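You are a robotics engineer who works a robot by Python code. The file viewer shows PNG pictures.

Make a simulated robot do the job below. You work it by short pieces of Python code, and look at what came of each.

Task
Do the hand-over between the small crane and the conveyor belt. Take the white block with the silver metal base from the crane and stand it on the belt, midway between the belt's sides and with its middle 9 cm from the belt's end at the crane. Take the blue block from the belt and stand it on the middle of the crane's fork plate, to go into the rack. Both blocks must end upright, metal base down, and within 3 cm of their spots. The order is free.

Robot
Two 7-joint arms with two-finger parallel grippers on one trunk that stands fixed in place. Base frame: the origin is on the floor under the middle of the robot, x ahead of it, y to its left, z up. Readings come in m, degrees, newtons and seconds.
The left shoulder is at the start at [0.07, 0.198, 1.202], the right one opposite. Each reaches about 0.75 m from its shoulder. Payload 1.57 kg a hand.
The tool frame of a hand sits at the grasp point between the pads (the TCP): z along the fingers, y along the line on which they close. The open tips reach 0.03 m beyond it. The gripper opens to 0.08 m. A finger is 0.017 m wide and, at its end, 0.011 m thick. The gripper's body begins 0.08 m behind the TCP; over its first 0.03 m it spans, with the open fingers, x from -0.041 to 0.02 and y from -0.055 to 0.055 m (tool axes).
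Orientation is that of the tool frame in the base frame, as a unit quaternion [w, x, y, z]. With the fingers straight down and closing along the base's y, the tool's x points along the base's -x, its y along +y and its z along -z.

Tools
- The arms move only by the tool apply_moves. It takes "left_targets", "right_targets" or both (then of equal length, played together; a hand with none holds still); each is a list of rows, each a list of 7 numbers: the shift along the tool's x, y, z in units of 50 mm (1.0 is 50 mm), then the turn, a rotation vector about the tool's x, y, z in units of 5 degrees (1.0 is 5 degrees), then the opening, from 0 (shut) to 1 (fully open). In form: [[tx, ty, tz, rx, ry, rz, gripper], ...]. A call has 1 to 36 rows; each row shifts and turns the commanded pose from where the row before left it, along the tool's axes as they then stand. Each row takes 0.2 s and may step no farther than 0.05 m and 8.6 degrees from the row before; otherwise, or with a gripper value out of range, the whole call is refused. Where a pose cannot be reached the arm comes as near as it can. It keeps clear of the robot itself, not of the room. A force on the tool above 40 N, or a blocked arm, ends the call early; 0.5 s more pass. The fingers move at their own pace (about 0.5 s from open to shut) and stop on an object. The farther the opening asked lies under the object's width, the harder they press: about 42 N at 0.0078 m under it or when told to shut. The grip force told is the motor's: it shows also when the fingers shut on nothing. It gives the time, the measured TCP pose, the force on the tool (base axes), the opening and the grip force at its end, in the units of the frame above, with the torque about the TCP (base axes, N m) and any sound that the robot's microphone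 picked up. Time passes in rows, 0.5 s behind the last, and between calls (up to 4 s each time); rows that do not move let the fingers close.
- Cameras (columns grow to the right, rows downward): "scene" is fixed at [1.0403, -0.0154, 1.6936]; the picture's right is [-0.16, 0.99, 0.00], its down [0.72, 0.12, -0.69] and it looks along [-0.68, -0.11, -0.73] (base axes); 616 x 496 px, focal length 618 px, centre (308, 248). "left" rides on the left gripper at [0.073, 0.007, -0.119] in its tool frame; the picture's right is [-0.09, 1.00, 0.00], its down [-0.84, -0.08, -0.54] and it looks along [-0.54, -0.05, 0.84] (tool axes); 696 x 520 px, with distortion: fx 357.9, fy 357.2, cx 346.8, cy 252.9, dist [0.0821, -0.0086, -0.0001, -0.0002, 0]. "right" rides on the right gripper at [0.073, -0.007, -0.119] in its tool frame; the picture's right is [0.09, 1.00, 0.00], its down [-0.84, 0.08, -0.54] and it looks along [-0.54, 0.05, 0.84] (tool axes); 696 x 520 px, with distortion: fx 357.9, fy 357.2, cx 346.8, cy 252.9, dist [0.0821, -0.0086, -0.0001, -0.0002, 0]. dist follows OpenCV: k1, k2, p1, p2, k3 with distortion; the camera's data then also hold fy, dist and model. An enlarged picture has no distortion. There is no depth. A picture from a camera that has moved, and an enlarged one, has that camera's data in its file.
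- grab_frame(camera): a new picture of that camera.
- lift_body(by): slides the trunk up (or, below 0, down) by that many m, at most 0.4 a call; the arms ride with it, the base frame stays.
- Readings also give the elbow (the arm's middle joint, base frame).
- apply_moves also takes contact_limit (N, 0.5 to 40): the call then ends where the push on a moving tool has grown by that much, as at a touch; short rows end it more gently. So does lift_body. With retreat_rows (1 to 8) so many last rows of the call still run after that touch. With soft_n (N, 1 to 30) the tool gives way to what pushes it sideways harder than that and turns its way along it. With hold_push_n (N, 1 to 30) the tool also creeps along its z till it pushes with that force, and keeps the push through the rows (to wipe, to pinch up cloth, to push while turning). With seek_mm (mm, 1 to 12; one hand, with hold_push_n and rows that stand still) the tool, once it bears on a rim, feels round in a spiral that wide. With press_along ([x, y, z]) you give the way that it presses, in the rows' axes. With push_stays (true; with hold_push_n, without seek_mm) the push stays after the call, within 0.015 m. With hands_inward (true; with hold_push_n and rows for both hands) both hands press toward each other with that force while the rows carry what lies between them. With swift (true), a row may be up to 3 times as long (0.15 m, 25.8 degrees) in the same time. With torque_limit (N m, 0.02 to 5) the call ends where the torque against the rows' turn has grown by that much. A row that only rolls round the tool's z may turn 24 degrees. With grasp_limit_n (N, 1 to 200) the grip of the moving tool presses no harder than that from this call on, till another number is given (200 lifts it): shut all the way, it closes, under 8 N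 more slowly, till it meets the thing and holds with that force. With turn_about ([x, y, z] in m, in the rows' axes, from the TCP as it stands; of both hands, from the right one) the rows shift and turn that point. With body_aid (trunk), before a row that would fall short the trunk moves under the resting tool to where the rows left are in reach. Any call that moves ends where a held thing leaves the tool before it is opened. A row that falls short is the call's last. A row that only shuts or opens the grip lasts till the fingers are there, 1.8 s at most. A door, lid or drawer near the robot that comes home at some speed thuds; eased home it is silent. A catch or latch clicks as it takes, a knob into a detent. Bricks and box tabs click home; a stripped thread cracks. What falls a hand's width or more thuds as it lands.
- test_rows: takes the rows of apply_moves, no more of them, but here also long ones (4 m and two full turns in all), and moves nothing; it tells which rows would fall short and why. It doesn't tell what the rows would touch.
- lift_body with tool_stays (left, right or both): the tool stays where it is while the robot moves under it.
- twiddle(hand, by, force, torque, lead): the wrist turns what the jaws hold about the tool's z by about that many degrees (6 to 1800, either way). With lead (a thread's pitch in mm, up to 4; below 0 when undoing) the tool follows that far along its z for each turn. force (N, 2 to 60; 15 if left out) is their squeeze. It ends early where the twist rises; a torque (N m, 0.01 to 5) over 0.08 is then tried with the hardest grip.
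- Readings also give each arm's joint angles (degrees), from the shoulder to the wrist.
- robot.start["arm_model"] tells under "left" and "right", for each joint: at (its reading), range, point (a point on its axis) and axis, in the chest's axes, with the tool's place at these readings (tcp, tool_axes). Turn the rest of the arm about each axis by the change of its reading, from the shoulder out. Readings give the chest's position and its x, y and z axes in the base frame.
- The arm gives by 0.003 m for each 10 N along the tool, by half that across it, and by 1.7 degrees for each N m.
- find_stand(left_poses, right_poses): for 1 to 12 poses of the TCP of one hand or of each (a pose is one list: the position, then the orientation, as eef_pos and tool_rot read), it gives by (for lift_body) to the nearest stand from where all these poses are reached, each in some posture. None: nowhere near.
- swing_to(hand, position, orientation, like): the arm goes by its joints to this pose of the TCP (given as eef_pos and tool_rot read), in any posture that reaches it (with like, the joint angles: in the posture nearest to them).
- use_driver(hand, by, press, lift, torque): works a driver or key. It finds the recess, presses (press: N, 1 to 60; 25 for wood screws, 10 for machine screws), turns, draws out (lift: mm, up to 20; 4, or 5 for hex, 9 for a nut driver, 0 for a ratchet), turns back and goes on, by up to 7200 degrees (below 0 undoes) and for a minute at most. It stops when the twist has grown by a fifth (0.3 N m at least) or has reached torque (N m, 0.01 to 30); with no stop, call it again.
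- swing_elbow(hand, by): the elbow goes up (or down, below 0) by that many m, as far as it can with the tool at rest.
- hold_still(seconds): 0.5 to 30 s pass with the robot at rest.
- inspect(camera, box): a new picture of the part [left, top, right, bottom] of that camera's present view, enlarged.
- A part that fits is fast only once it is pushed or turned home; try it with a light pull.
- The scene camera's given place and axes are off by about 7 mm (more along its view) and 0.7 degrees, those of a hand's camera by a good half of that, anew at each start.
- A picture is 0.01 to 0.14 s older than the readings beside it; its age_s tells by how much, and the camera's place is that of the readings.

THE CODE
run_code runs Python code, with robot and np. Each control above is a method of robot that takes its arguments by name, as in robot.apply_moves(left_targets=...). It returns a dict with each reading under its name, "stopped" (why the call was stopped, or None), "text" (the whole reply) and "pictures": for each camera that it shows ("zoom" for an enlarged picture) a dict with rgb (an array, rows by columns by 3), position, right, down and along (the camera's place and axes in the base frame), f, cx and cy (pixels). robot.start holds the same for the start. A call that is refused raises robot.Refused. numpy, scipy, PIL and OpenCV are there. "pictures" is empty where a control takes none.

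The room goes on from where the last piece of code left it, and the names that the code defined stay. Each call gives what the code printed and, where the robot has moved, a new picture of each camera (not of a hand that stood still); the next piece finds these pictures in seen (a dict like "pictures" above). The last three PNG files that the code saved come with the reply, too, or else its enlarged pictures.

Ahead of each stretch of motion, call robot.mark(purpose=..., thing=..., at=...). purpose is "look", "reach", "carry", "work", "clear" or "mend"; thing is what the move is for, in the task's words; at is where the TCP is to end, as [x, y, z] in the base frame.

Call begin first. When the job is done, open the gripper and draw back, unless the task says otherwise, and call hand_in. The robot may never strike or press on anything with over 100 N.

Request:
begin()

```text
The code runs in /workdir/runs/start0.
clock: 0.0
left_eef_pos: [0.3817, 0.0855, 1.2997]
left_tool_rot: [0.0, 0.0, 1.0, 0.0]
left_ft_force: [0.3, -0.4, -0.6]
left_torque: [0.01, -0.01, -0.01]
left_grip_width: 0.0801
left_grasp_force: 0.1
left_joint angles: [138.9, 27.6, -102.1, 69.3, -52.4, 115.2, -134.3]
left_elbow: [0.2306, 0.2918, 1.3714]
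right_eef_pos: [0.4559, -0.2503, 1.2684]
right_tool_rot: [0.0, 0.001, 1.0, -0.001]
right_ft_force: [0.7, 0.1, 0.3]
right_torque: [0.01, 0.02, 0.0]
right_grip_width: 0.0798
right_grasp_force: 0.0
right_joint angles: [-26.8, 144.3, 51.4, 79.1, 135.4, -105.0, 32.1]
right_elbow: [0.1806, -0.3296, 1.388]
trunk travel left (down, up): [-0.775, 0.165]
chest position: [0.0031, -0.001, 1.2002]
chest axes: [[1.0, -0.0002, -0.0025], [0.0002, 1.0, 0.0004], [0.0025, -0.0004, 1.0]]
at 0 s; pictures: scene, right, left
```

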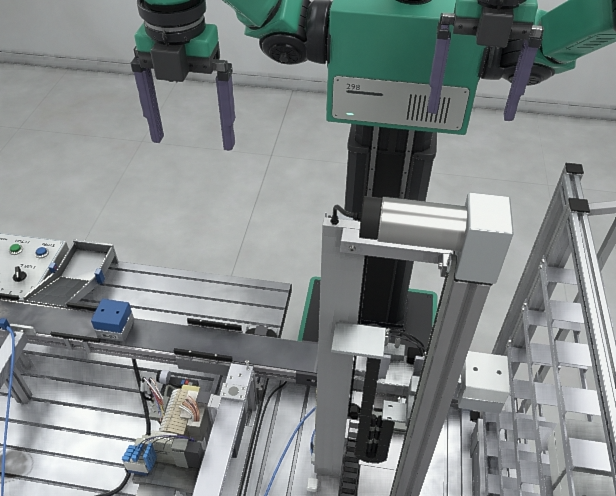

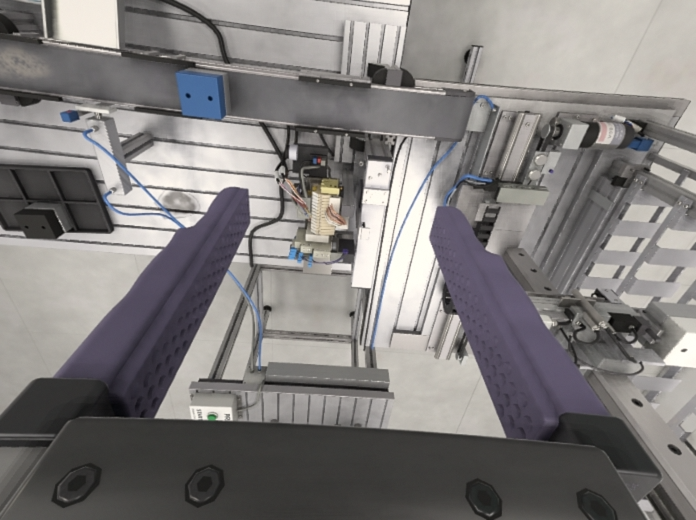

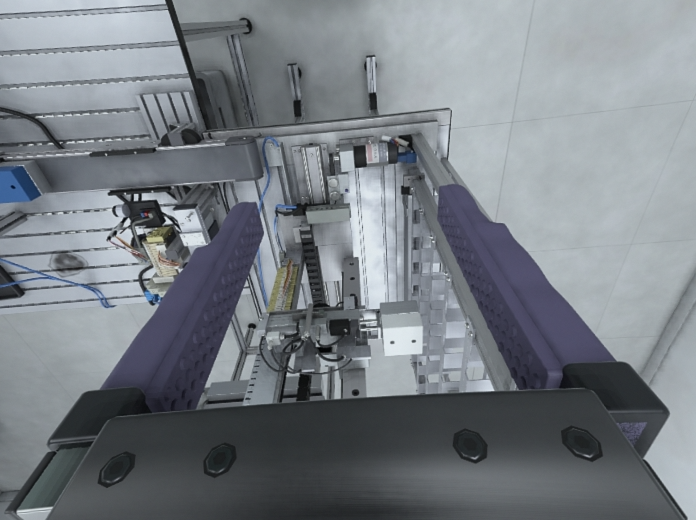

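```python
from PIL import Image
print(robot.start.keys())
for k,p in robot.start['pictures'].items():
    print(k,{a:(np.round(b,4).tolist() if a!='rgb' and not isinstance(b,str) else (b if a!='rgb' else b.shape)) for a,b in p.items()})
print(robot.start['arm_model'])
r=robot.inspect(camera='scene',box=[420,310,560,450]); z1=r['pictures']['zoom']
print(r['text'])
r=robot.inspect(camera='left',box=[320,260,480,400]); z2=r['pictures']['zoom']
r=robot.inspect(camera='right',box=[140,40,280,150]); z3=r['pictures']['zoom']
```

```text
dict_keys(['stopped', 'text', 'clock', 'left_eef_pos', 'left_tool_rot', 'left_ft_force', 'left_torque', 'left_grip_width', 'left_grasp_force', 'left_joint angles', 'left_elbow', 'right_eef_pos', 'right_tool_rot', 'right_ft_force', 'right_torque', 'right_grip_width', 'right_grasp_force', 'right_joint angles', 'right_elbow', 'trunk travel left (down, up)', 'chest position', 'chest axes', 'pictures', 'arm_model'])
scene {'position': [1.0403, -0.0154, 1.6936], 'right': [-0.1605, 0.987, 0.0], 'down': [0.7168, 0.1165, -0.6875], 'along': [-0.6786, -0.1103, -0.7262], 'f': 617.6, 'cx': 308.0, 'cy': 248.0, 'age_s': 0.094, 'rgb': (496, 616, 3)}
right {'position': [0.3819, -0.255, 1.3876], 'right': [-0.0893, 0.996, 0.0008], 'down': [0.8379, 0.0746, 0.5408], 'along': [0.5385, 0.049, -0.8412], 'f': 357.9, 'cx': 346.8, 'cy': 252.9, 'fy': 357.2, 'dist': [0.0821, -0.0086, -0.0001, -0.0002, 0.0], 'model': 'radial', 'age_s': 0.097, 'rgb': (520, 696, 3)}
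left {'position': [0.3088, 0.092, 1.4188], 'right': [0.0925, 0.9957, 0.0003], 'down': [0.8374, -0.078, 0.541], 'along': [0.5387, -0.0497, -0.841], 'f': 357.9, 'cx': 346.8, 'cy': 252.9, 'fy': 357.2, 'dist': [0.0821, -0.0086, -0.0001, -0.0002, 0.0], 'model': 'radial', 'age_s': 0.074, 'rgb': (520, 696, 3)}
{'left': {'at': [138.94, 27.58, -102.06, 69.33, -52.38, 115.17, -134.32], 'range': [[-66.0, 170.0], [-23.0, 147.0], [-147.0, 147.0], [2.0, 144.0], [-164.0, 164.0], [-115.0, 115.0], [-172.0, 172.0]], 'point': [[0.067, 0.134, 0.0004], [0.067, 0.1988, 0.0004], [0.1105, 0.2335, 0.0506], [0.2246, 0.2904, 0.1734], [0.2928, 0.2519, 0.228], [0.3739, 0.0863, 0.3109], [0.3741, 0.0862, 0.2559]], 'axis': [[0.0, -1.0, 0.0004], [-0.7557, 0.0002, 0.6549], [-0.5805, -0.4632, -0.6697], [0.6757, 0.1849, -0.7136], [-0.6301, 0.6474, -0.4288], [0.7156, 0.6985, 0.0032], [-0.005, 0.0005, 1.0]], 'slides': [False, False, False, False, False, False, False], 'tcp': [0.3749, 0.0862, 0.1009], 'tool_axes': [[-1.0, 0.0002, -0.005], [0.0002, 1.0, -0.0005], [0.005, -0.0005, -1.0]]}, 'right': {'at': [-26.76, 144.25, 51.4, 79.15, 135.37, -105.03, 32.15], 'range': [[-66.0, 170.0], [-23.0, 147.0], [-147.0, 147.0], [2.0, 144.0], [-164.0, 164.0], [-115.0, 115.0], [-172.0, 172.0]], 'point': [[0.067, -0.1331, 0.0005], [0.067, -0.1979, 0.0005], [0.0942, -0.2417, 0.055], [0.179, -0.3262, 0.1855], [0.2595, -0.2986, 0.2286], [0.4484, -0.2478, 0.2797], [0.4487, -0.2478, 0.2247]], 'axis': [[0.0, -1.0, 0.0004], [-0.8941, 0.0002, 0.4479], [0.3636, -0.5839, 0.7259], [-0.5354, 0.5066, 0.6757], [0.8171, 0.513, 0.2628], [0.531, -0.8473, 0.003], [0.0047, -0.0006, -1.0]], 'slides': [False, False, False, False, False, False, False], 'tcp': [0.4494, -0.2479, 0.0697], 'tool_axes': [[-1.0, 0.0012, -0.0047], [0.0012, 1.0, -0.0005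], [0.0047, -0.0006, -1.0]]}}
3.54 times; it has an f, cx and cy of its own
at 0 s; pictures: 002_zoom.png, 003_zoom.png, 004_zoom.png
```

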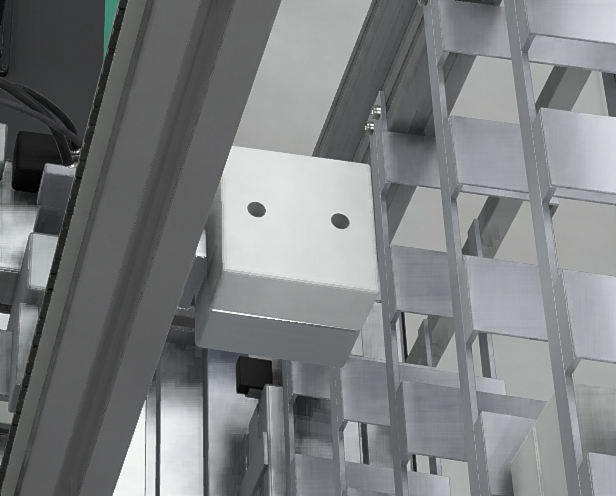

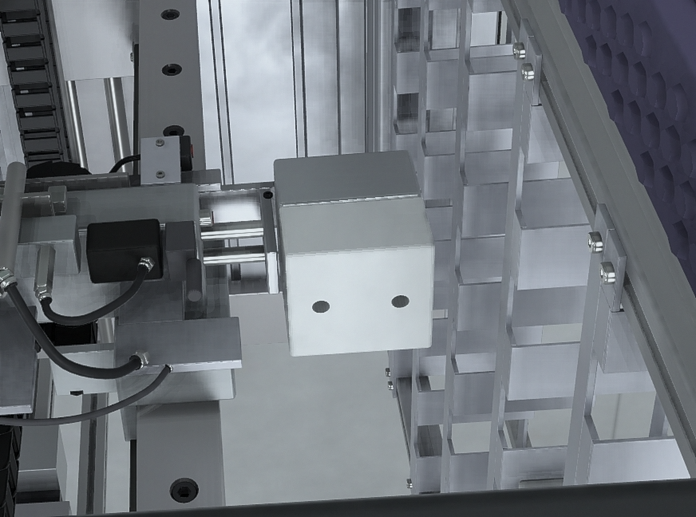

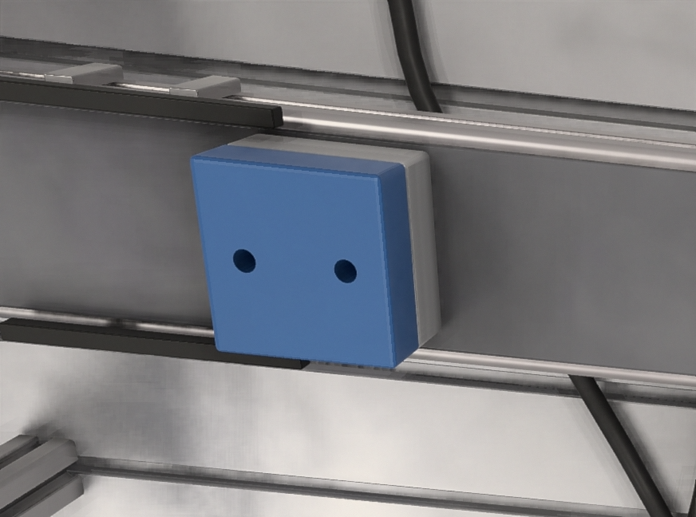

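```python
Z={'s_white':z1,'l_white':z2,'r_blue':z3}
def zoom(name,cam,box):
    r=robot.inspect(camera=cam,box=box); Z[name]=r['pictures']['zoom']; return Z[name]
print({a:b for a,b in z2.items() if a!='rgb'})
zoom('s_crane','scene',[290,170,616,496])
zoom('s_belt','scene',[60,250,360,450])
zoom('l_mid','left',[180,90,520,400])
```

```text
{'position': array([0.3088, 0.092 , 1.4188]), 'right': array([9.250e-02, 9.957e-01, 3.000e-04]), 'down': array([ 0.8374, -0.078 ,  0.541 ]), 'along': array([ 0.5387, -0.0497, -0.841 ]), 'f': 1337.7, 'cx': 151.7, 'cy': -26.4, 'age_s': 0.074}
at 0 s; pictures: 005_zoom.png, 006_zoom.png, 007_zoom.png
```

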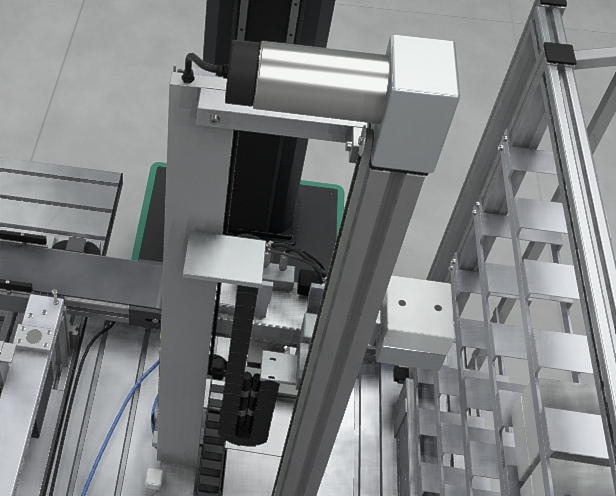

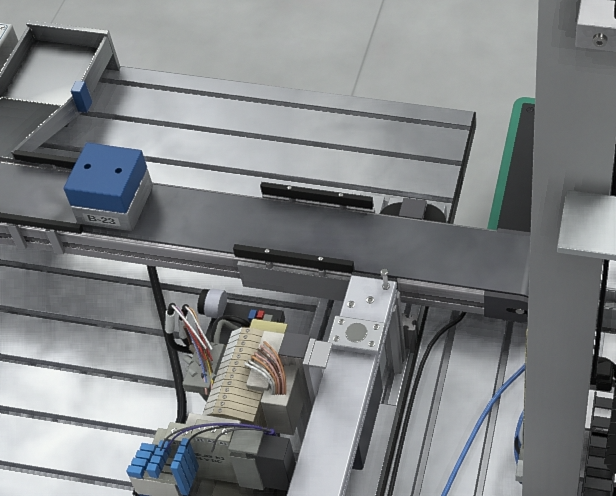

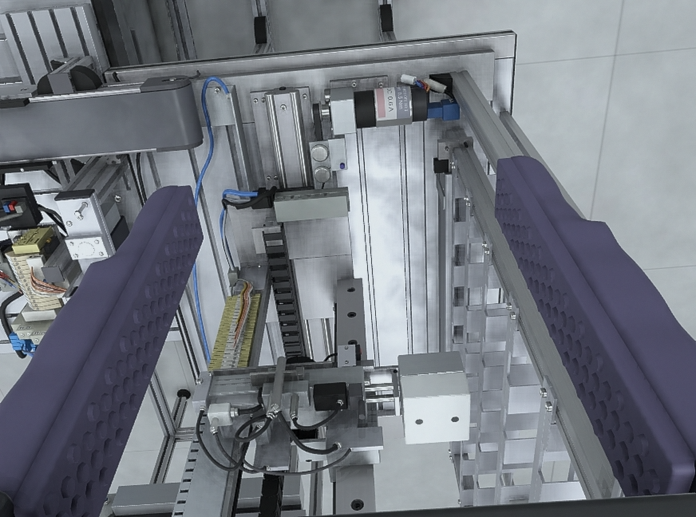

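```python
import cv2
def ray(p,u,v):
    if 'dist' in p:
        K=np.array([[p['f'],0,p['cx']],[0,p['fy'],p['cy']],[0,0,1]])
        x,y=cv2.undistortPoints(np.array([[[u,v]]],float),K,np.array(p['dist'],float))[0,0]
    else:
        x,y=(u-p['cx'])/p['f'],(v-p['cy'])/p['f']
    d=np.array(p['along'])+x*np.array(p['right'])+y*np.array(p['down'])
    return np.array(p['position']),d/np.linalg.norm(d)
def tri(*obs):
    A=np.zeros((3,3));b=np.zeros(3);R=[ray(*o) for o in obs]
    for o,d in R:
        M=np.eye(3)-np.outer(d,d);A+=M;b+=M@o
    X=np.linalg.solve(A,b)
    return np.round(X,4),[round(float(np.linalg.norm(np.cross(X-o,d))),4) for o,d in R]
def onz(p,u,v,z):
    o,d=ray(p,u,v);return np.round(o+d*(z-o[2])/d[2],4)
def proj(p,X):
    q=np.array(X)-np.array(p['position']);x,y,z=q@np.array(p['right']),q@np.array(p['down']),q@np.array(p['along'])
    x/=z;y/=z
    if 'dist' in p:
        r2=x*x+y*y;k=1+p['dist'][0]*r2+p['dist'][1]*r2*r2
        return np.array([p['cx']+p['f']*x*k,p['cy']+p['fy']*y*k])
    return np.array([p['cx']+p['f']*x,p['cy']+p['f']*y])
print('white h1',tri((z1,257,209),(z2,321,306)))
print('white h2',tri((z1,340,221),(z2,400,301)))
print('blue h1',tri((z3,244,261),(Z['s_belt'],88,166)))
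print('blue h2',tri((z3,345,271),(Z['s_belt'],118,170)))
zoom('s_blue','scene',[70,285,160,360])
zoom('r_white','right',[560,260,696,400])
zoom('l_blue','left',[0,130,120,220])
```

```text
white h1 (array([0.6432, 0.1125, 1.1062]), [0.0047, 0.0047])
white h2 (array([0.6431, 0.1382, 1.1061]), [0.005, 0.005])
blue h1 (array([ 0.4828, -0.4452,  0.8923]), [0.0001, 0.0001])
blue h2 (array([ 0.483 , -0.4192,  0.8926]), [0.0006, 0.0006])
at 0 s; pictures: 008_zoom.png, 009_zoom.png, 010_zoom.png
```

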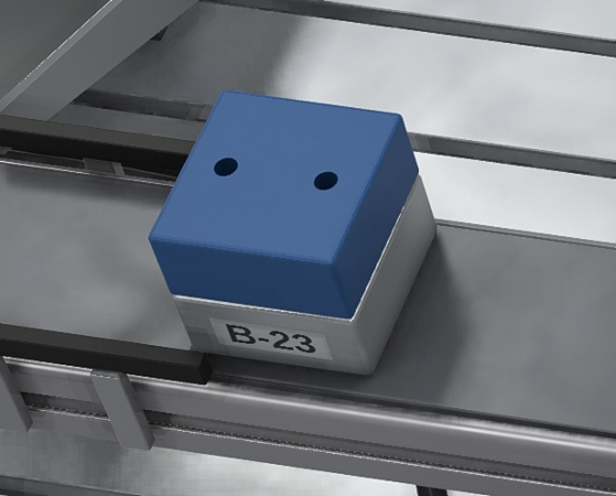

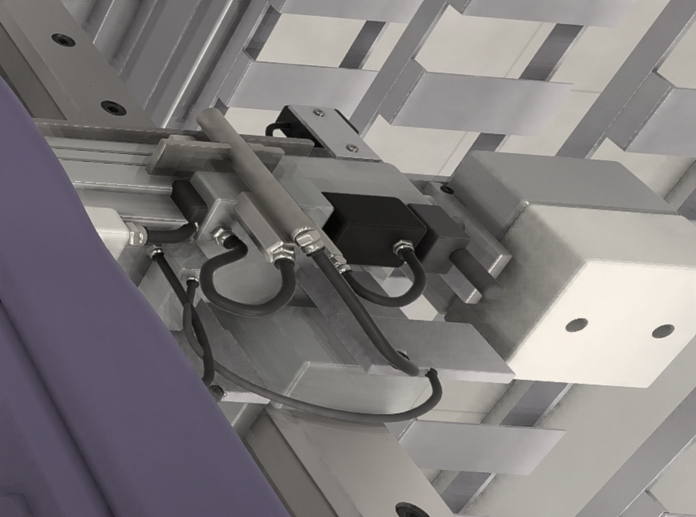

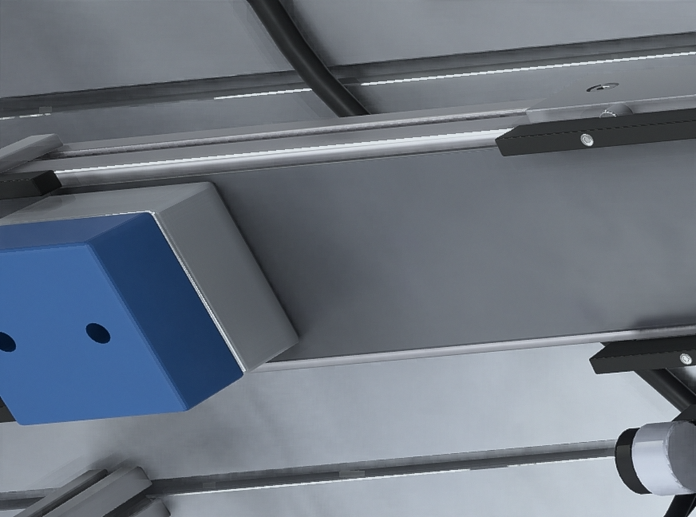

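```python
print('white h1 l-r',tri((Z['r_white'],576,325),(z2,321,306)))
print('white h2 l-r',tri((Z['r_white'],663,331),(z2,400,301)))
print('white h1 s-r',tri((Z['r_white'],576,325),(z1,257,209)))
print('blue h2 l-r',tri((z3,345,271),(Z['l_blue'],98,333)))
zoom('s_rf','scene',[130,70,250,170])
zoom('s_lf','scene',[420,50,540,150])
zoom('r_end','right',[360,50,510,170])
```

```text
white h1 l-r (array([0.644 , 0.1172, 1.1106]), [0.0029, 0.0029])
white h2 l-r (array([0.6437, 0.1429, 1.111 ]), [0.003, 0.003])
white h1 s-r (array([0.645 , 0.1097, 1.114 ]), [0.0044, 0.0044])
blue h2 l-r (array([ 0.4826, -0.4172,  0.8963]), [0.0004, 0.0004])
at 0 s; pictures: 011_zoom.png, 012_zoom.png, 013_zoom.png
```

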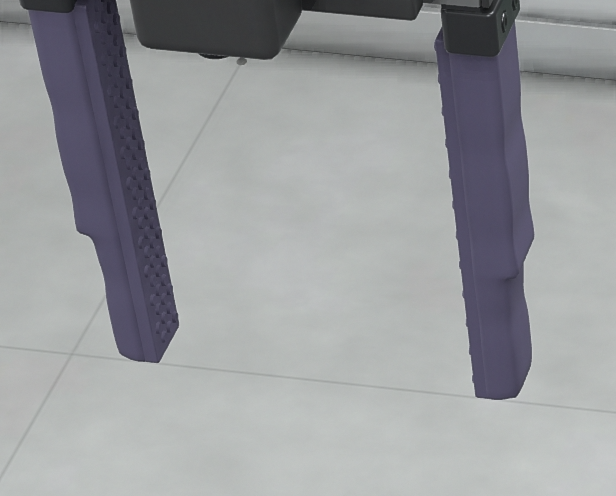

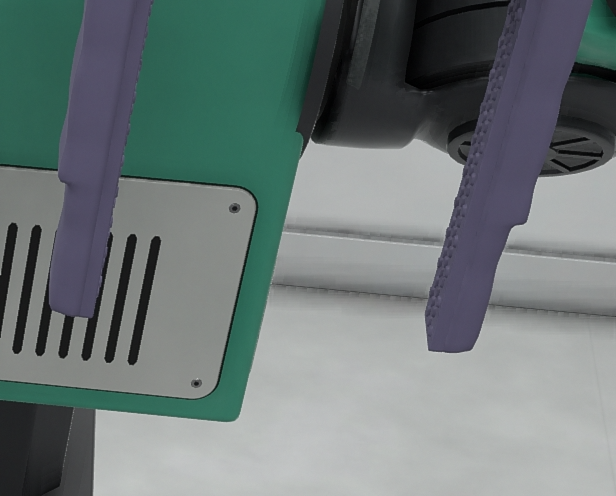

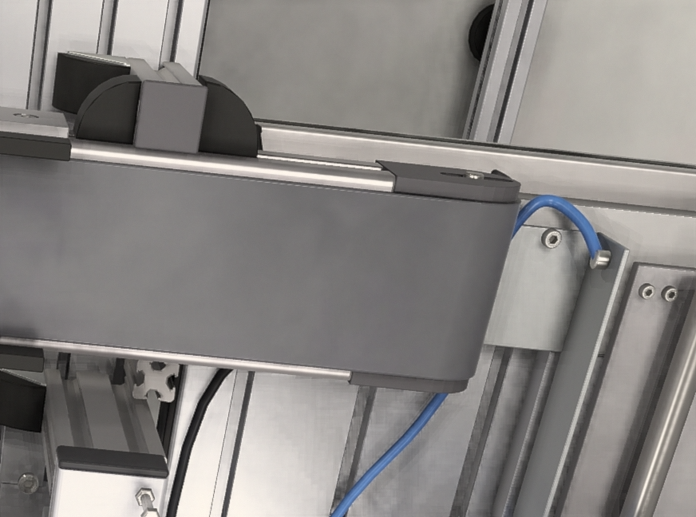

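```python
zoom('l_end','left',[150,100,300,220])
zoom('s_end','scene',[220,300,340,400])
zoom('l_fork','left',[345,285,435,365])
```

```text
at 0 s; pictures: 014_zoom.png, 015_zoom.png, 016_zoom.png
```

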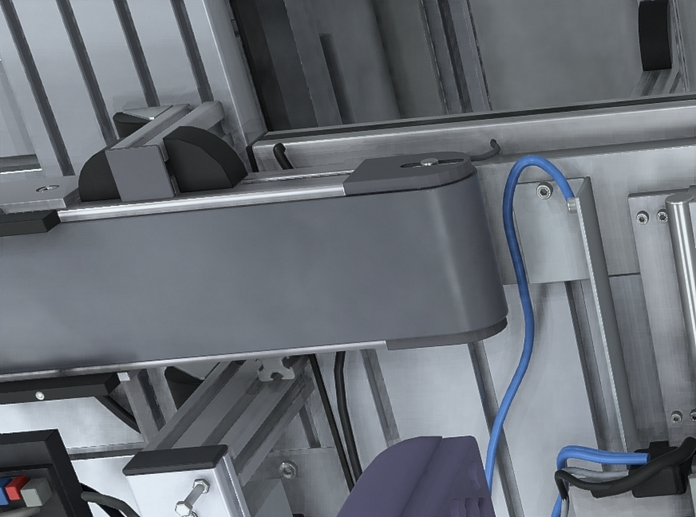

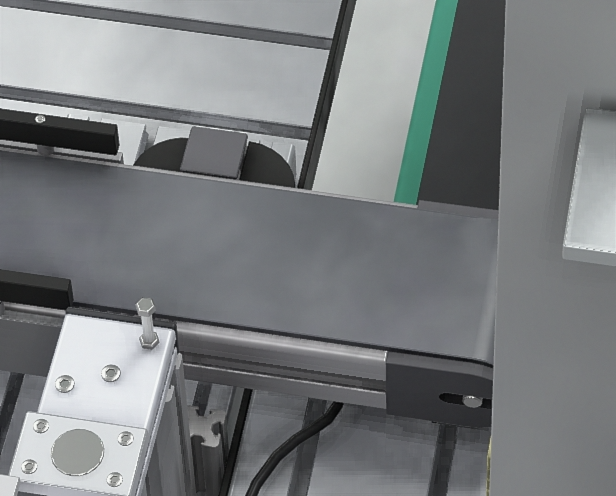

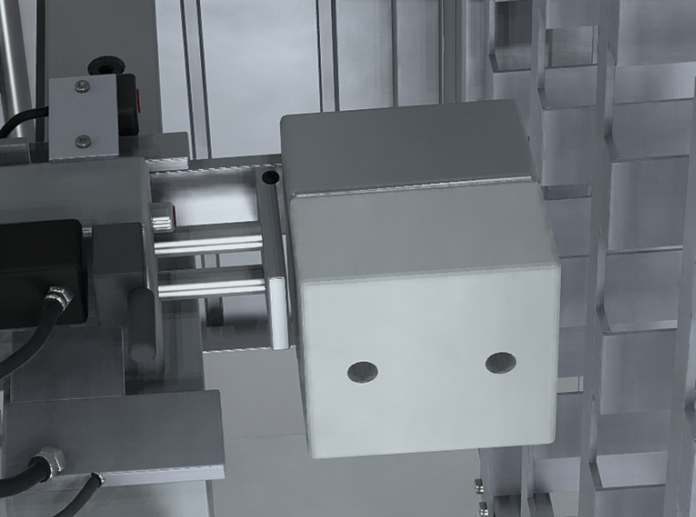

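```python
from scipy.spatial.transform import Rotation as Rot
from scipy.optimize import least_squares
def q2R(q): return Rot.from_quat([q[1],q[2],q[3],q[0]]).as_matrix()
def R2q(R):
    q=Rot.from_matrix(R).as_quat(); return [q[3],q[0],q[1],q[2]]
CAM={'s':0,'l':1,'r':2}
def corr(p,cam,th):
    t=th[6*CAM[cam]:6*CAM[cam]+6]
    B=np.array([p['right'],p['down'],p['along']],float).T
    B2=B@Rot.from_rotvec(t[3:]).as_matrix()
    q=dict(p);q['position']=np.array(p['position'])+B@t[:3];q['right'],q['down'],q['along']=B2.T
    return q
OBS={
'wh1':[('s_white',257,209),('l_fork',362,372),('r_white',576,325)],
'wh2':[('s_white',340,221),('l_fork',500,363),('r_white',663,331)],
'bh1':[('r_blue',244,261),('s_blue',226,167),('l_blue',5,342)],
'bh2':[('r_blue',345,271),('s_blue',326,181),('l_blue',98,333)],
'pn':[('r_end',395,192),('l_end',346,195)],
'pf':[('r_end',351,372),('l_end',386,341),('s_end',387,351)],
'sc1':[('r_end',475,176),('l_end',428,162)],
'sc2':[('r_end',552,238),('l_end',544,191)],
'sc3':[('r_end',648,291),('l_end',644,217)],
'bolt':[('r_end',146,496),('l_end',201,486),('s_end',146,305)],
'sens1':[('r_white',319,113),('l_fork',82,87)],
'sens2':[('r_white',353,148),('l_fork',83,142)],
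}
FIX=[('s_rf',160,362,[0.4559+0.007,-0.2503-0.04,1.2384]),('s_rf',179,326,[0.4559-0.007,-0.2503-0.04,1.2384]),('s_rf',476,397,[0.4559+0.007,-0.2503+0.04,1.2384]),
('s_lf',94,317,[0.3817+0.007,0.0855-0.04,1.2697]),('s_lf',429,351,[0.3817+0.007,0.0855+0.04,1.2697]),('s_lf',425,315,[0.3817-0.007,0.0855+0.04,1.2697])]
def BA(verbose=True):
    names=list(OBS)
    X0=np.concatenate([tri(*[(Z[n],u,v) for n,u,v in OBS[k]])[0] for k in names])
    sig=np.array([.005,.005,.008,*[np.radians(.5)]*3]+[.003,.003,.003,*[np.radians(.35)]*3]*2)
    def res(x):
        th=x[:18];X=x[18:].reshape(-1,3);r=list(th/sig)
        for k,P in zip(names,X):
            for n,u,v in OBS[k]:
                p=corr(Z[n],n[0],th); r+=list((proj(p,P)-[u,v])/p['f']/0.001)
        for n,u,v,P in FIX:
            p=corr(Z[n],n[0],th); r+=list((proj(p,P)-[u,v])/p['f']/0.002)
        return np.array(r)
    s=least_squares(res,np.r_[np.zeros(18),X0],loss='soft_l1')
    th=s.x[:18];P=dict(zip(names,s.x[18:].reshape(-1,3)))
    if verbose:
        print(np.round(th.reshape(3,6)*[1000,1000,1000,57.3,57.3,57.3],2))
        for k in names: print(k,np.round(P[k],4))
        print(np.round(res(s.x)[18:],1))
    return th,P
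th,P=BA()
```

```text
[[  1.26  -0.28 -16.04   0.21   0.29  -0.12]
 [ -0.91   0.72  -0.86  -0.07   0.09   0.16]
 [  0.62  -1.12   3.88   0.04  -0.02  -0.29]]
wh1 [0.644  0.1163 1.1091]
wh2 [0.644  0.1423 1.1091]
bh1 [ 0.483  -0.4429  0.8962]
bh2 [ 0.483  -0.4166  0.8964]
pn [ 0.4576 -0.1128  0.8477]
pf [ 0.5145 -0.1135  0.8458]
sc1 [ 0.4525 -0.0844  0.8328]
sc2 [ 0.4716 -0.0478  0.8154]
sc3 [ 0.4848 -0.0108  0.8173]
bolt [ 0.5473 -0.182   0.8927]
sens1 [0.6203 0.0657 1.0482]
sens2 [0.6201 0.0658 1.0654]
[-0.3  0.1  0.1  0.1  0.1 -0.1 -0.  -0.2  0.2 -0.1 -0.1  0.1  0.1  0.1
 -0.5 -0.4  0.1 -0.2 -0.1  0.  -0.4 -0.7  0.4 -0.  -0.  -0.1  0.   0.1
 -0.1  0.3 -0.1 -0.3  0.3 -0.1 -0.  -0.3  0.1  0.3  0.   0.3 -0.1 -0.3
  0.   0.  -0.  -0.   0.3 -0.2 -2.3  0.2  1.6  7.2 -0.  -0.2  0.   0.2
 -0.  -0.   0.   0.   0.2  0.2  0.   0.7 -0.7 -0.2  0.8 -0.  -0.2 -0.5
 -0.1  0.1]
at 0 s; pictures: none, as the robot has not moved
```

```python
OBS['bolt']=[('r_end',146,496),('l_end',201,486),('s_end',149,340)]
th,P=BA()
for k,c in (('s0','scene'),('l0','left'),('r0','right')): Z[k]=robot.start['pictures'][c]
def C(n): return corr(Z[n],n[0],th)
def T(*o): return tri(*[(C(n),u,v) for n,u,v in o])
zw=P['wh1'][2]; zb=P['bh1'][2]
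print('white top',[onz(C('l_fork'),u,v,zw) for u,v in [(302,279),(559,263),(555,442),(311,458)]])
print('white top s',[onz(C('s_white'),u,v,zw) for u,v in [(222,268),(378,290),(371,164)]])
print('white bottom -x,-y',T(('l_fork',282,116),('r_white',465,151)))
print('white bottom -x,+y',T(('l_fork',515,99),('r_white',607,160)))
print('white seam -x,-y',T(('l_fork',291,196),('r_white',527,203)))
print('blue top',[onz(C('r_blue'),u,v,zb) for u,v in [(191,156),(379,175),(394,367),(216,349)]])
print('blue top s',[onz(C('s_blue'),u,v,zb) for u,v in [(222,91),(401,115),(333,264),(149,238)]])
print('blue bottom -x,+y',T(('r_blue',428,152),('l_blue',211,182),('s_blue',437,228)))
print('blue bottom +x,+y',T(('r_blue',440,334),('l_blue',299,342),('s_blue',374,373)))
zoom('s_top','scene',[310,180,530,300])
zoom('s_rack','scene',[480,150,616,330])
zoom('l_low','left',[190,280,520,420])
```

```text
[[ 1.910e+00  2.000e-01 -1.593e+01  2.400e-01  2.500e-01 -1.400e-01]
 [-2.900e-01  1.260e+00 -2.400e-01 -3.000e-02  5.000e-02  1.800e-01]
 [ 2.100e-01 -1.800e+00  3.860e+00 -6.000e-02  1.000e-02 -2.800e-01]]
wh1 [0.644  0.1164 1.1092]
wh2 [0.644  0.1424 1.1093]
bh1 [ 0.4833 -0.4429  0.896 ]
bh2 [ 0.4832 -0.4166  0.8962]
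pn [ 0.4581 -0.1127  0.847 ]
pf [ 0.5148 -0.1135  0.8458]
sc1 [ 0.4529 -0.0843  0.8322]
sc2 [ 0.472  -0.0477  0.8148]
sc3 [ 0.4852 -0.0106  0.8168]
bolt [ 0.549  -0.1819  0.8892]
sens1 [0.6206 0.0659 1.0481]
sens2 [0.6204 0.066  1.0652]
[-0.2  0.2 -0.   0.1  0.1 -0.1  0.1 -0.1  0.1  0.  -0.1  0.   0.2  0.
 -0.4 -0.  -0.1 -0.1  0.  -0.1 -0.3 -0.3  0.2  0.  -0.  -0.1  0.   0.1
  0.1  0.2 -0.5 -0.2  0.4  0.4 -0.  -0.3  0.1  0.3  0.   0.2 -0.1 -0.2
 -0.  -0.   0.   0.  -0.5  0.2  0.2 -0.2  0.5 -0.4 -0.  -0.1  0.   0.1
  0.   0.  -0.  -0.   0.2  0.2  0.   0.7 -0.7 -0.2  0.8  0.  -0.2 -0.5
 -0.1  0.2]
white top [array([0.6187, 0.1062, 1.1092]), array([0.6192, 0.153 , 1.1092]), array([0.6668, 0.1531, 1.1092]), array([0.6667, 0.106 , 1.1092])]
white top s [array([0.6673, 0.1052, 1.1092]), array([0.6674, 0.1527, 1.1092]), array([0.6206, 0.1534, 1.1092])]
white bottom -x,-y (array([0.6223, 0.1063, 1.0597]), [0.0, 0.0])
white bottom -x,+y (array([0.6228, 0.1532, 1.0587]), [0.0003, 0.0003])
white seam -x,-y (array([0.6205, 0.1061, 1.0852]), [0.0, 0.0])
blue top [array([ 0.4591, -0.4529,  0.896 ]), array([ 0.459 , -0.4055,  0.896 ]), array([ 0.5068, -0.406 ,  0.896 ]), array([ 0.5065, -0.4535,  0.896 ])]
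blue top s [array([ 0.4603, -0.4528,  0.896 ]), array([ 0.4604, -0.4053,  0.896 ]), array([ 0.5074, -0.4051,  0.896 ]), array([ 0.5072, -0.4525,  0.896 ])]
blue bottom -x,+y (array([ 0.4595, -0.4062,  0.8482]), [0.0002, 0.0004, 0.0003])
blue bottom +x,+y (array([ 0.5071, -0.4055,  0.85  ]), [0.0007, 0.0005, 0.0006])
at 0 s; pictures: 017_zoom.png, 018_zoom.png, 019_zoom.png
```

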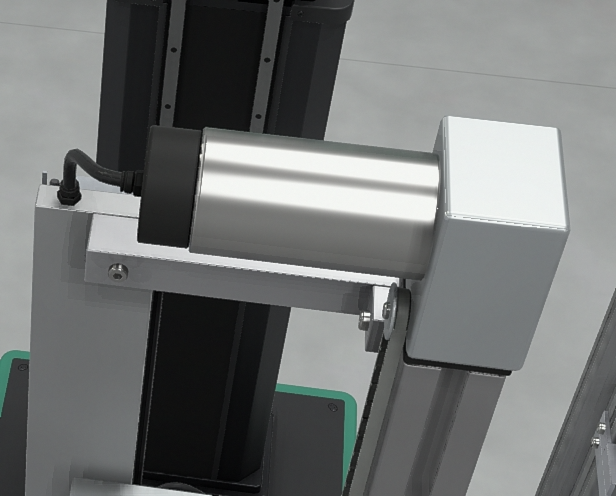

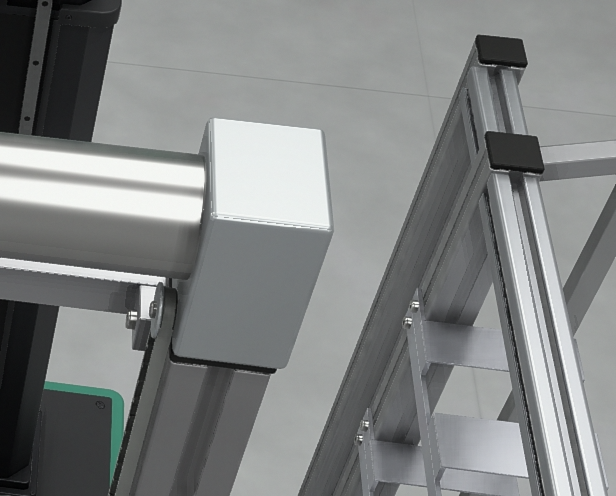

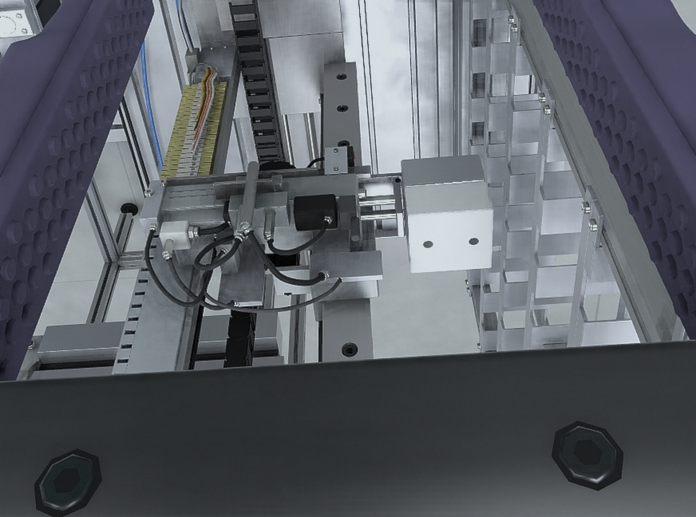

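```python
for a in [(513,22),(543,98),(587,211)]:
    for b in [(453,262),(476,204),(503,139)]:
        print(a,b,T(('l_low',*a),('s_crane',*b)))
print('rail screws')
for a in [(342,77),(342,108),(342,143),(349,350)]:
    for b in [(63,40),(113,107),(410,511)]:
        print(a,b,T(('l_low',*a),('r_white',*b)))
zoom('r_crane','right',[480,90,696,300])
zoom('r_mast','right',[500,320,696,520])
zoom('l_rack','left',[390,110,560,400])
```

```text
(513, 22) (453, 262) (array([0.5448, 0.1765, 1.0356]), [0.0, 0.0])
(513, 22) (476, 204) (array([0.5181, 0.176 , 1.0826]), [0.0097, 0.0097])
(513, 22) (503, 139) (array([0.49  , 0.1758, 1.1334]), [0.0206, 0.0206])
(543, 98) (453, 262) (array([0.5711, 0.1763, 1.073 ]), [0.0099, 0.0099])
(543, 98) (476, 204) (array([0.5428, 0.1761, 1.113 ]), [0.0005, 0.0005])
(543, 98) (503, 139) (array([0.5127, 0.1761, 1.157 ]), [0.0121, 0.0121])
(587, 211) (453, 262) (array([0.6052, 0.1754, 1.1239]), [0.0229, 0.0229])
(587, 211) (476, 204) (array([0.5755, 0.1756, 1.1554]), [0.0119, 0.0119])
(587, 211) (503, 139) (array([0.5433, 0.1759, 1.1908]), [0.0006, 0.0006])
rail screws
(342, 77) (63, 40) (array([0.6784, 0.0687, 0.9061]), [0.0128, 0.0128])
(342, 77) (113, 107) (array([0.6663, 0.0687, 0.9462]), [0.0256, 0.0256])
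(342, 77) (410, 511) (array([0.5934, 0.0529, 1.1309]), [0.0741, 0.0741])
(342, 108) (63, 40) (array([0.686 , 0.0663, 0.9173]), [0.0003, 0.0003])
(342, 108) (113, 107) (array([0.6769, 0.068 , 0.9519]), [0.0137, 0.0137])
(342, 108) (410, 511) (array([0.6085, 0.0562, 1.1264]), [0.0661, 0.0661])
(342, 143) (63, 40) (array([0.6905, 0.0623, 0.9351]), [0.0135, 0.0135])
(342, 143) (113, 107) (array([0.6851, 0.0657, 0.9632]), [0.0004, 0.0004])
(342, 143) (410, 511) (array([0.6245, 0.0594, 1.1232]), [0.0567, 0.0567])
(349, 350) (63, 40) (array([0.655 , 0.0276, 1.0833]), [0.0783, 0.0783])
(349, 350) (113, 107) (array([0.6694, 0.038 , 1.0833]), [0.0657, 0.0657])
(349, 350) (410, 511) (array([0.6869, 0.0668, 1.1436]), [0.0007, 0.0007])
at 0 s; pictures: 020_zoom.png, 021_zoom.png, 022_zoom.png
```

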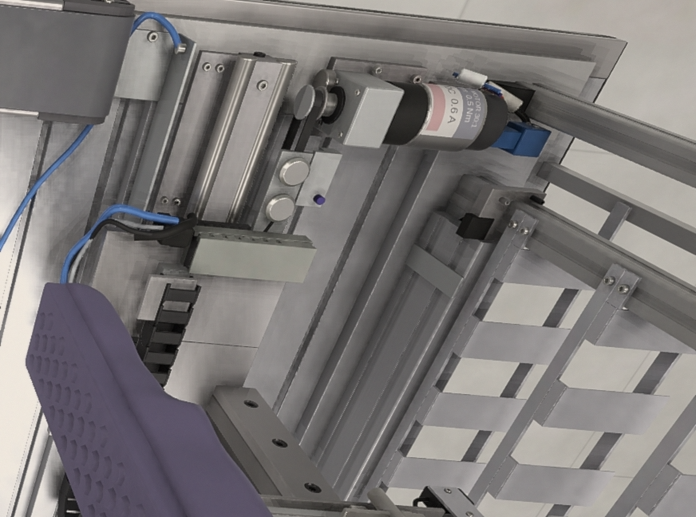

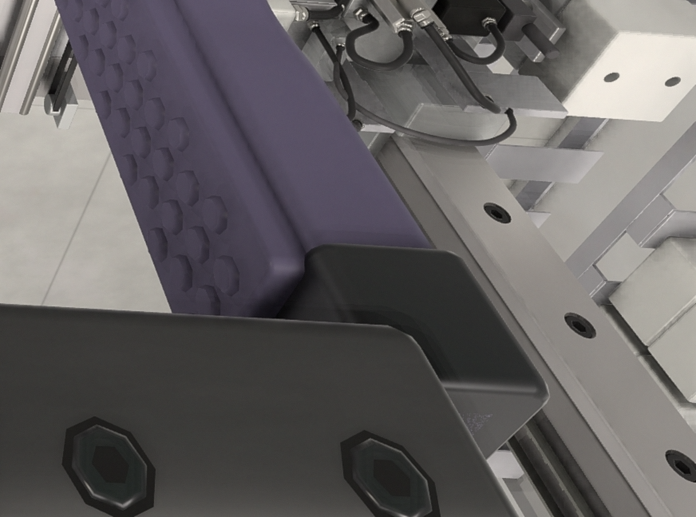

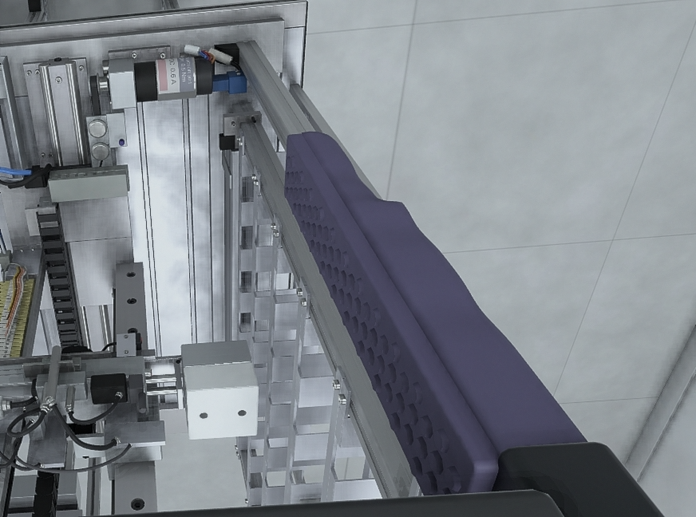

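```python
def onp(p,u,v,ax,val):
    o,d=ray(p,u,v);return np.round(o+d*(val-o[ax])/d[ax],4)
s=C('s_rack')
print('cap near',[onp(s,u,v,1,0.178) for u,v in [(485,132),(490,168)]])
print('cap far',[onp(s,u,v,1,0.178) for u,v in [(476,35),(479,62)]])
print('screws',[onp(s,u,v,1,0.176) for u,v in [(414,305),(407,323),(364,425),(358,441)]])
r=C('r_mast')
print('rail',[onp(r,u,v,0,0.686) for u,v in [(497,213),(580,325),(683,466),(395,140),(660,516),(696,385),(480,150)]])
zoom('s_rg','scene',[110,0,270,130])
zoom('s_lg','scene',[410,0,570,130])
zoom('s_rack2','scene',[480,280,616,496])
```

```text
cap near [array([0.5406, 0.178 , 1.2846]), array([0.5587, 0.178 , 1.2829])]
cap far [array([0.4932, 0.178 , 1.293 ]), array([0.5073, 0.178 , 1.291 ])]
screws [array([0.5465, 0.176 , 1.1955]), array([0.547, 0.176, 1.185]), array([0.5462, 0.176 , 1.1168]), array([0.5468, 0.176 , 1.1063])]
rail [array([0.686 , 0.0662, 1.1454]), array([0.686 , 0.0664, 1.1906]), array([0.686 , 0.0661, 1.2361]), array([0.686 , 0.044 , 1.1118]), array([0.686 , 0.0465, 1.2507]), array([0.686, 0.093, 1.21 ]), array([0.686 , 0.0797, 1.1142])]
at 0 s; pictures: 023_zoom.png, 024_zoom.png, 025_zoom.png
```

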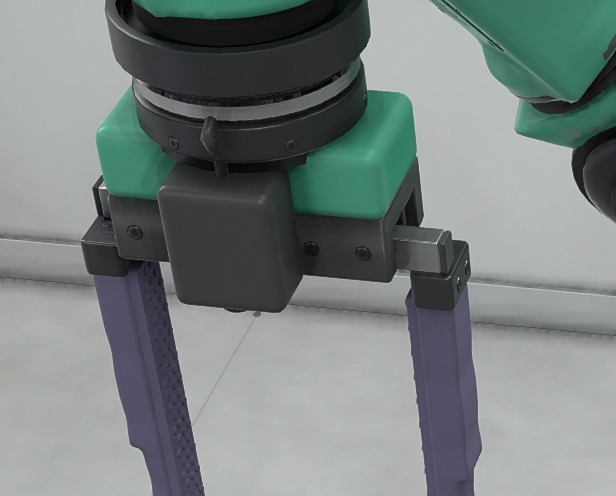

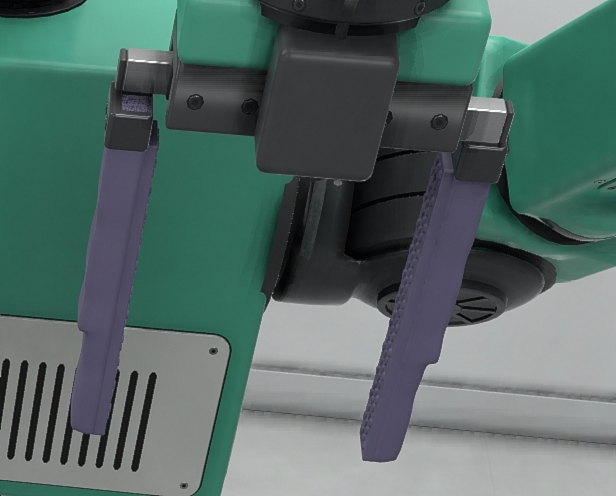

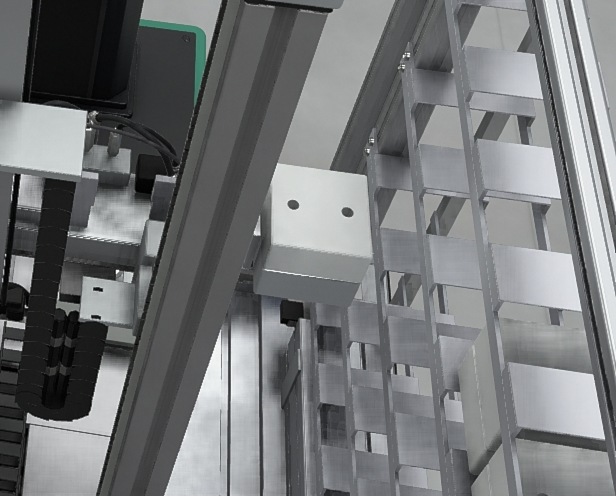

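```python
s=C('s_rg')
print('gripper housing front',[onp(s,u,v,0,0.4559+0.02)-[0.4559,-0.2503,1.2684] for u,v in [(110,200),(116,256),(392,283),(380,220),(100,190)]])
print('motor box',[onp(s,u,v,0,0.4559+0.041)-[0.4559,-0.2503,1.2684] for u,v in [(162,190),(274,200),(180,305),(288,312)]])
print('ring',[onp(s,u,v,0,0.4559)-[0.4559,-0.2503,1.2684] for u,v in [(107,20),(369,30),(133,100),(367,110),(97,135),(416,140),(468,260),(82,250),(480,440),(472,360)]])
zoom('l_post','left',[385,115,475,205])
zoom('r_post','right',[600,90,696,200])
zoom('s_cap','scene',[530,150,616,236])
```

```text
gripper housing front [array([ 0.02  , -0.0379,  0.1001]), array([ 0.02  , -0.0397,  0.0824]), array([0.02  , 0.0421, 0.0818]), array([0.02  , 0.0408, 0.1013]), array([ 0.02  , -0.0402,  0.103 ])]
motor box [array([ 0.041 , -0.0122,  0.1168]), array([0.041 , 0.0191, 0.1167]), array([ 0.041 , -0.0135,  0.0817]), array([0.041 , 0.018 , 0.0826])]
ring [array([ 0.    , -0.0373,  0.1431]), array([0.    , 0.0374, 0.1462]), array([ 0.    , -0.0343,  0.1203]), array([0.    , 0.0341, 0.1231]), array([ 0.    , -0.0473,  0.1086]), array([0.    , 0.0473, 0.1154]), array([0.    , 0.0591, 0.0793]), array([ 0.    , -0.0597,  0.0711]), array([0.    , 0.0575, 0.0174]), array([0.    , 0.0574, 0.0458])]
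at 0 s; pictures: 026_zoom.png, 027_zoom.png, 028_zoom.png
```

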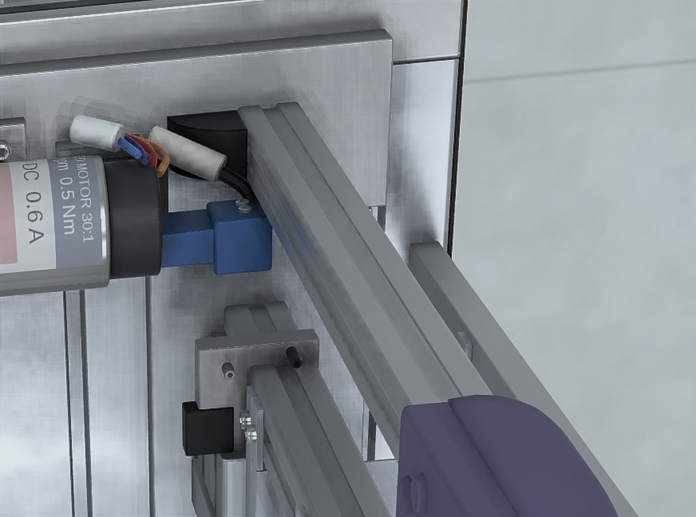

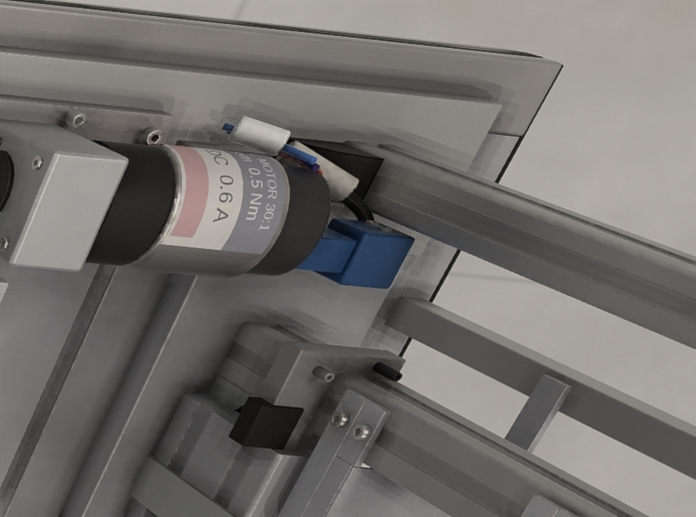

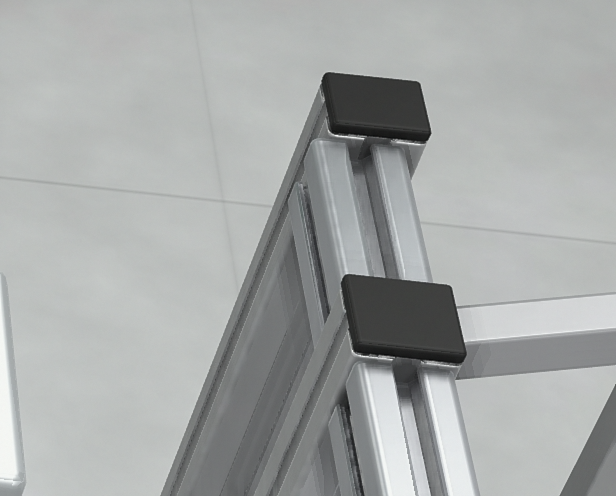

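```python
print('post1 foot -x,-y',T(('l_post',239,107),('r_post',350,143)))
print('post1 foot -x,+y',T(('l_post',296,101),('r_post',390,143)))
print('post2 plate corner',T(('l_post',195,341),('r_post',280,343)))
print('pin',T(('l_post',229,373),('r_post',329,378)))
print('screw',T(('l_post',245,421),('r_post',340,421)))
# post 1 edge lines
for n,u,v in [('l_post',398,450),('l_post',455,397),('l_post',480,396)]:
    o,d=ray(C(n),u,v); print(n,u,v,[np.round(o+d*(z-o[2])/d[2],4) for z in (1.0,1.05,1.1)])
for u,v in [(696,345),(696,280),(696,258)]:
    print(u,v,onp(C('r_post'),u,v,1,0.178))
print('fork parts')
print('black screw on end plate',T(('l_fork',270,177),('r_white',447,188)))
print('sensor nut',T(('l_fork',58,297),('r_white',403,248)))
print('rod top',T(('l_fork',143,352),('r_white',492,293)))
print('bracket corner',T(('l_fork',225,476),('r_white',514,379)))
print('cable end',T(('l_fork',98,478),('r_white',433,373)))
print('cable',T(('l_low',243,230),('r_white',311,240)))
s=C('s_top')
print('gearbox',[onp(s,u,v,0,0.686) for u,v in [(445,117),(560,127)]],[onp(s,u,v,0,0.726) for u,v in [(568,228),(446,215),(520,370),(407,360)]])
```

```text
post1 foot -x,-y (array([0.4768, 0.1837, 0.8128]), [0.0003, 0.0003])
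post1 foot -x,+y (array([0.4773, 0.2007, 0.8075]), [0.0005, 0.0005])
post2 plate corner (array([0.5316, 0.1657, 0.8484]), [0.0001, 0.0001])
pin (array([0.5359, 0.1731, 0.8649]), [0.0003, 0.0003])
screw (array([0.5465, 0.1761, 0.874 ]), [0.0001, 0.0001])
l_post 398 450 [array([0.5018, 0.1897, 1.    ]), array([0.4789, 0.1781, 1.05  ]), array([0.456 , 0.1664, 1.1   ])]
l_post 455 397 [array([0.4907, 0.2014, 1.    ]), array([0.4691, 0.1883, 1.05  ]), array([0.4476, 0.1752, 1.1   ])]
l_post 480 396 [array([0.491 , 0.2067, 1.    ]), array([0.4694, 0.193 , 1.05  ]), array([0.4478, 0.1793, 1.1   ])]
696 345 [0.4904 0.178  0.9632]
696 280 [0.4772 0.178  0.9533]
696 258 [0.4728 0.178  0.9499]
fork parts
black screw on end plate (array([0.6334, 0.1029, 1.0649]), [0.0002, 0.0002])
sensor nut (array([0.6263, 0.0605, 1.1019]), [0.0001, 0.0001])
rod top (array([0.6269, 0.0761, 1.1168]), [0.0002, 0.0002])
bracket corner (array([0.6503, 0.0892, 1.126 ]), [0.0003, 0.0003])
cable end (array([0.6498, 0.0657, 1.1255]), [0.0002, 0.0002])
cable (array([0.6111, 0.0156, 1.1197]), [0.0004, 0.0004])
gearbox [array([0.686 , 0.0533, 1.3987]), array([0.686 , 0.0832, 1.3995])] [array([0.726 , 0.0824, 1.4008]), array([0.726 , 0.0524, 1.4005]), array([0.726 , 0.0827, 1.3462]), array([0.726 , 0.0525, 1.3447])]
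at 0 s; pictures: none, as the robot has not moved
```

```python
zoom('l_push','left',[355,295,405,355])
zoom('r_push','right',[630,295,690,365])
zoom('s_push','scene',[440,350,490,410])
```

```text
at 0 s; pictures: 029_zoom.png, 030_zoom.png, 031_zoom.png
```

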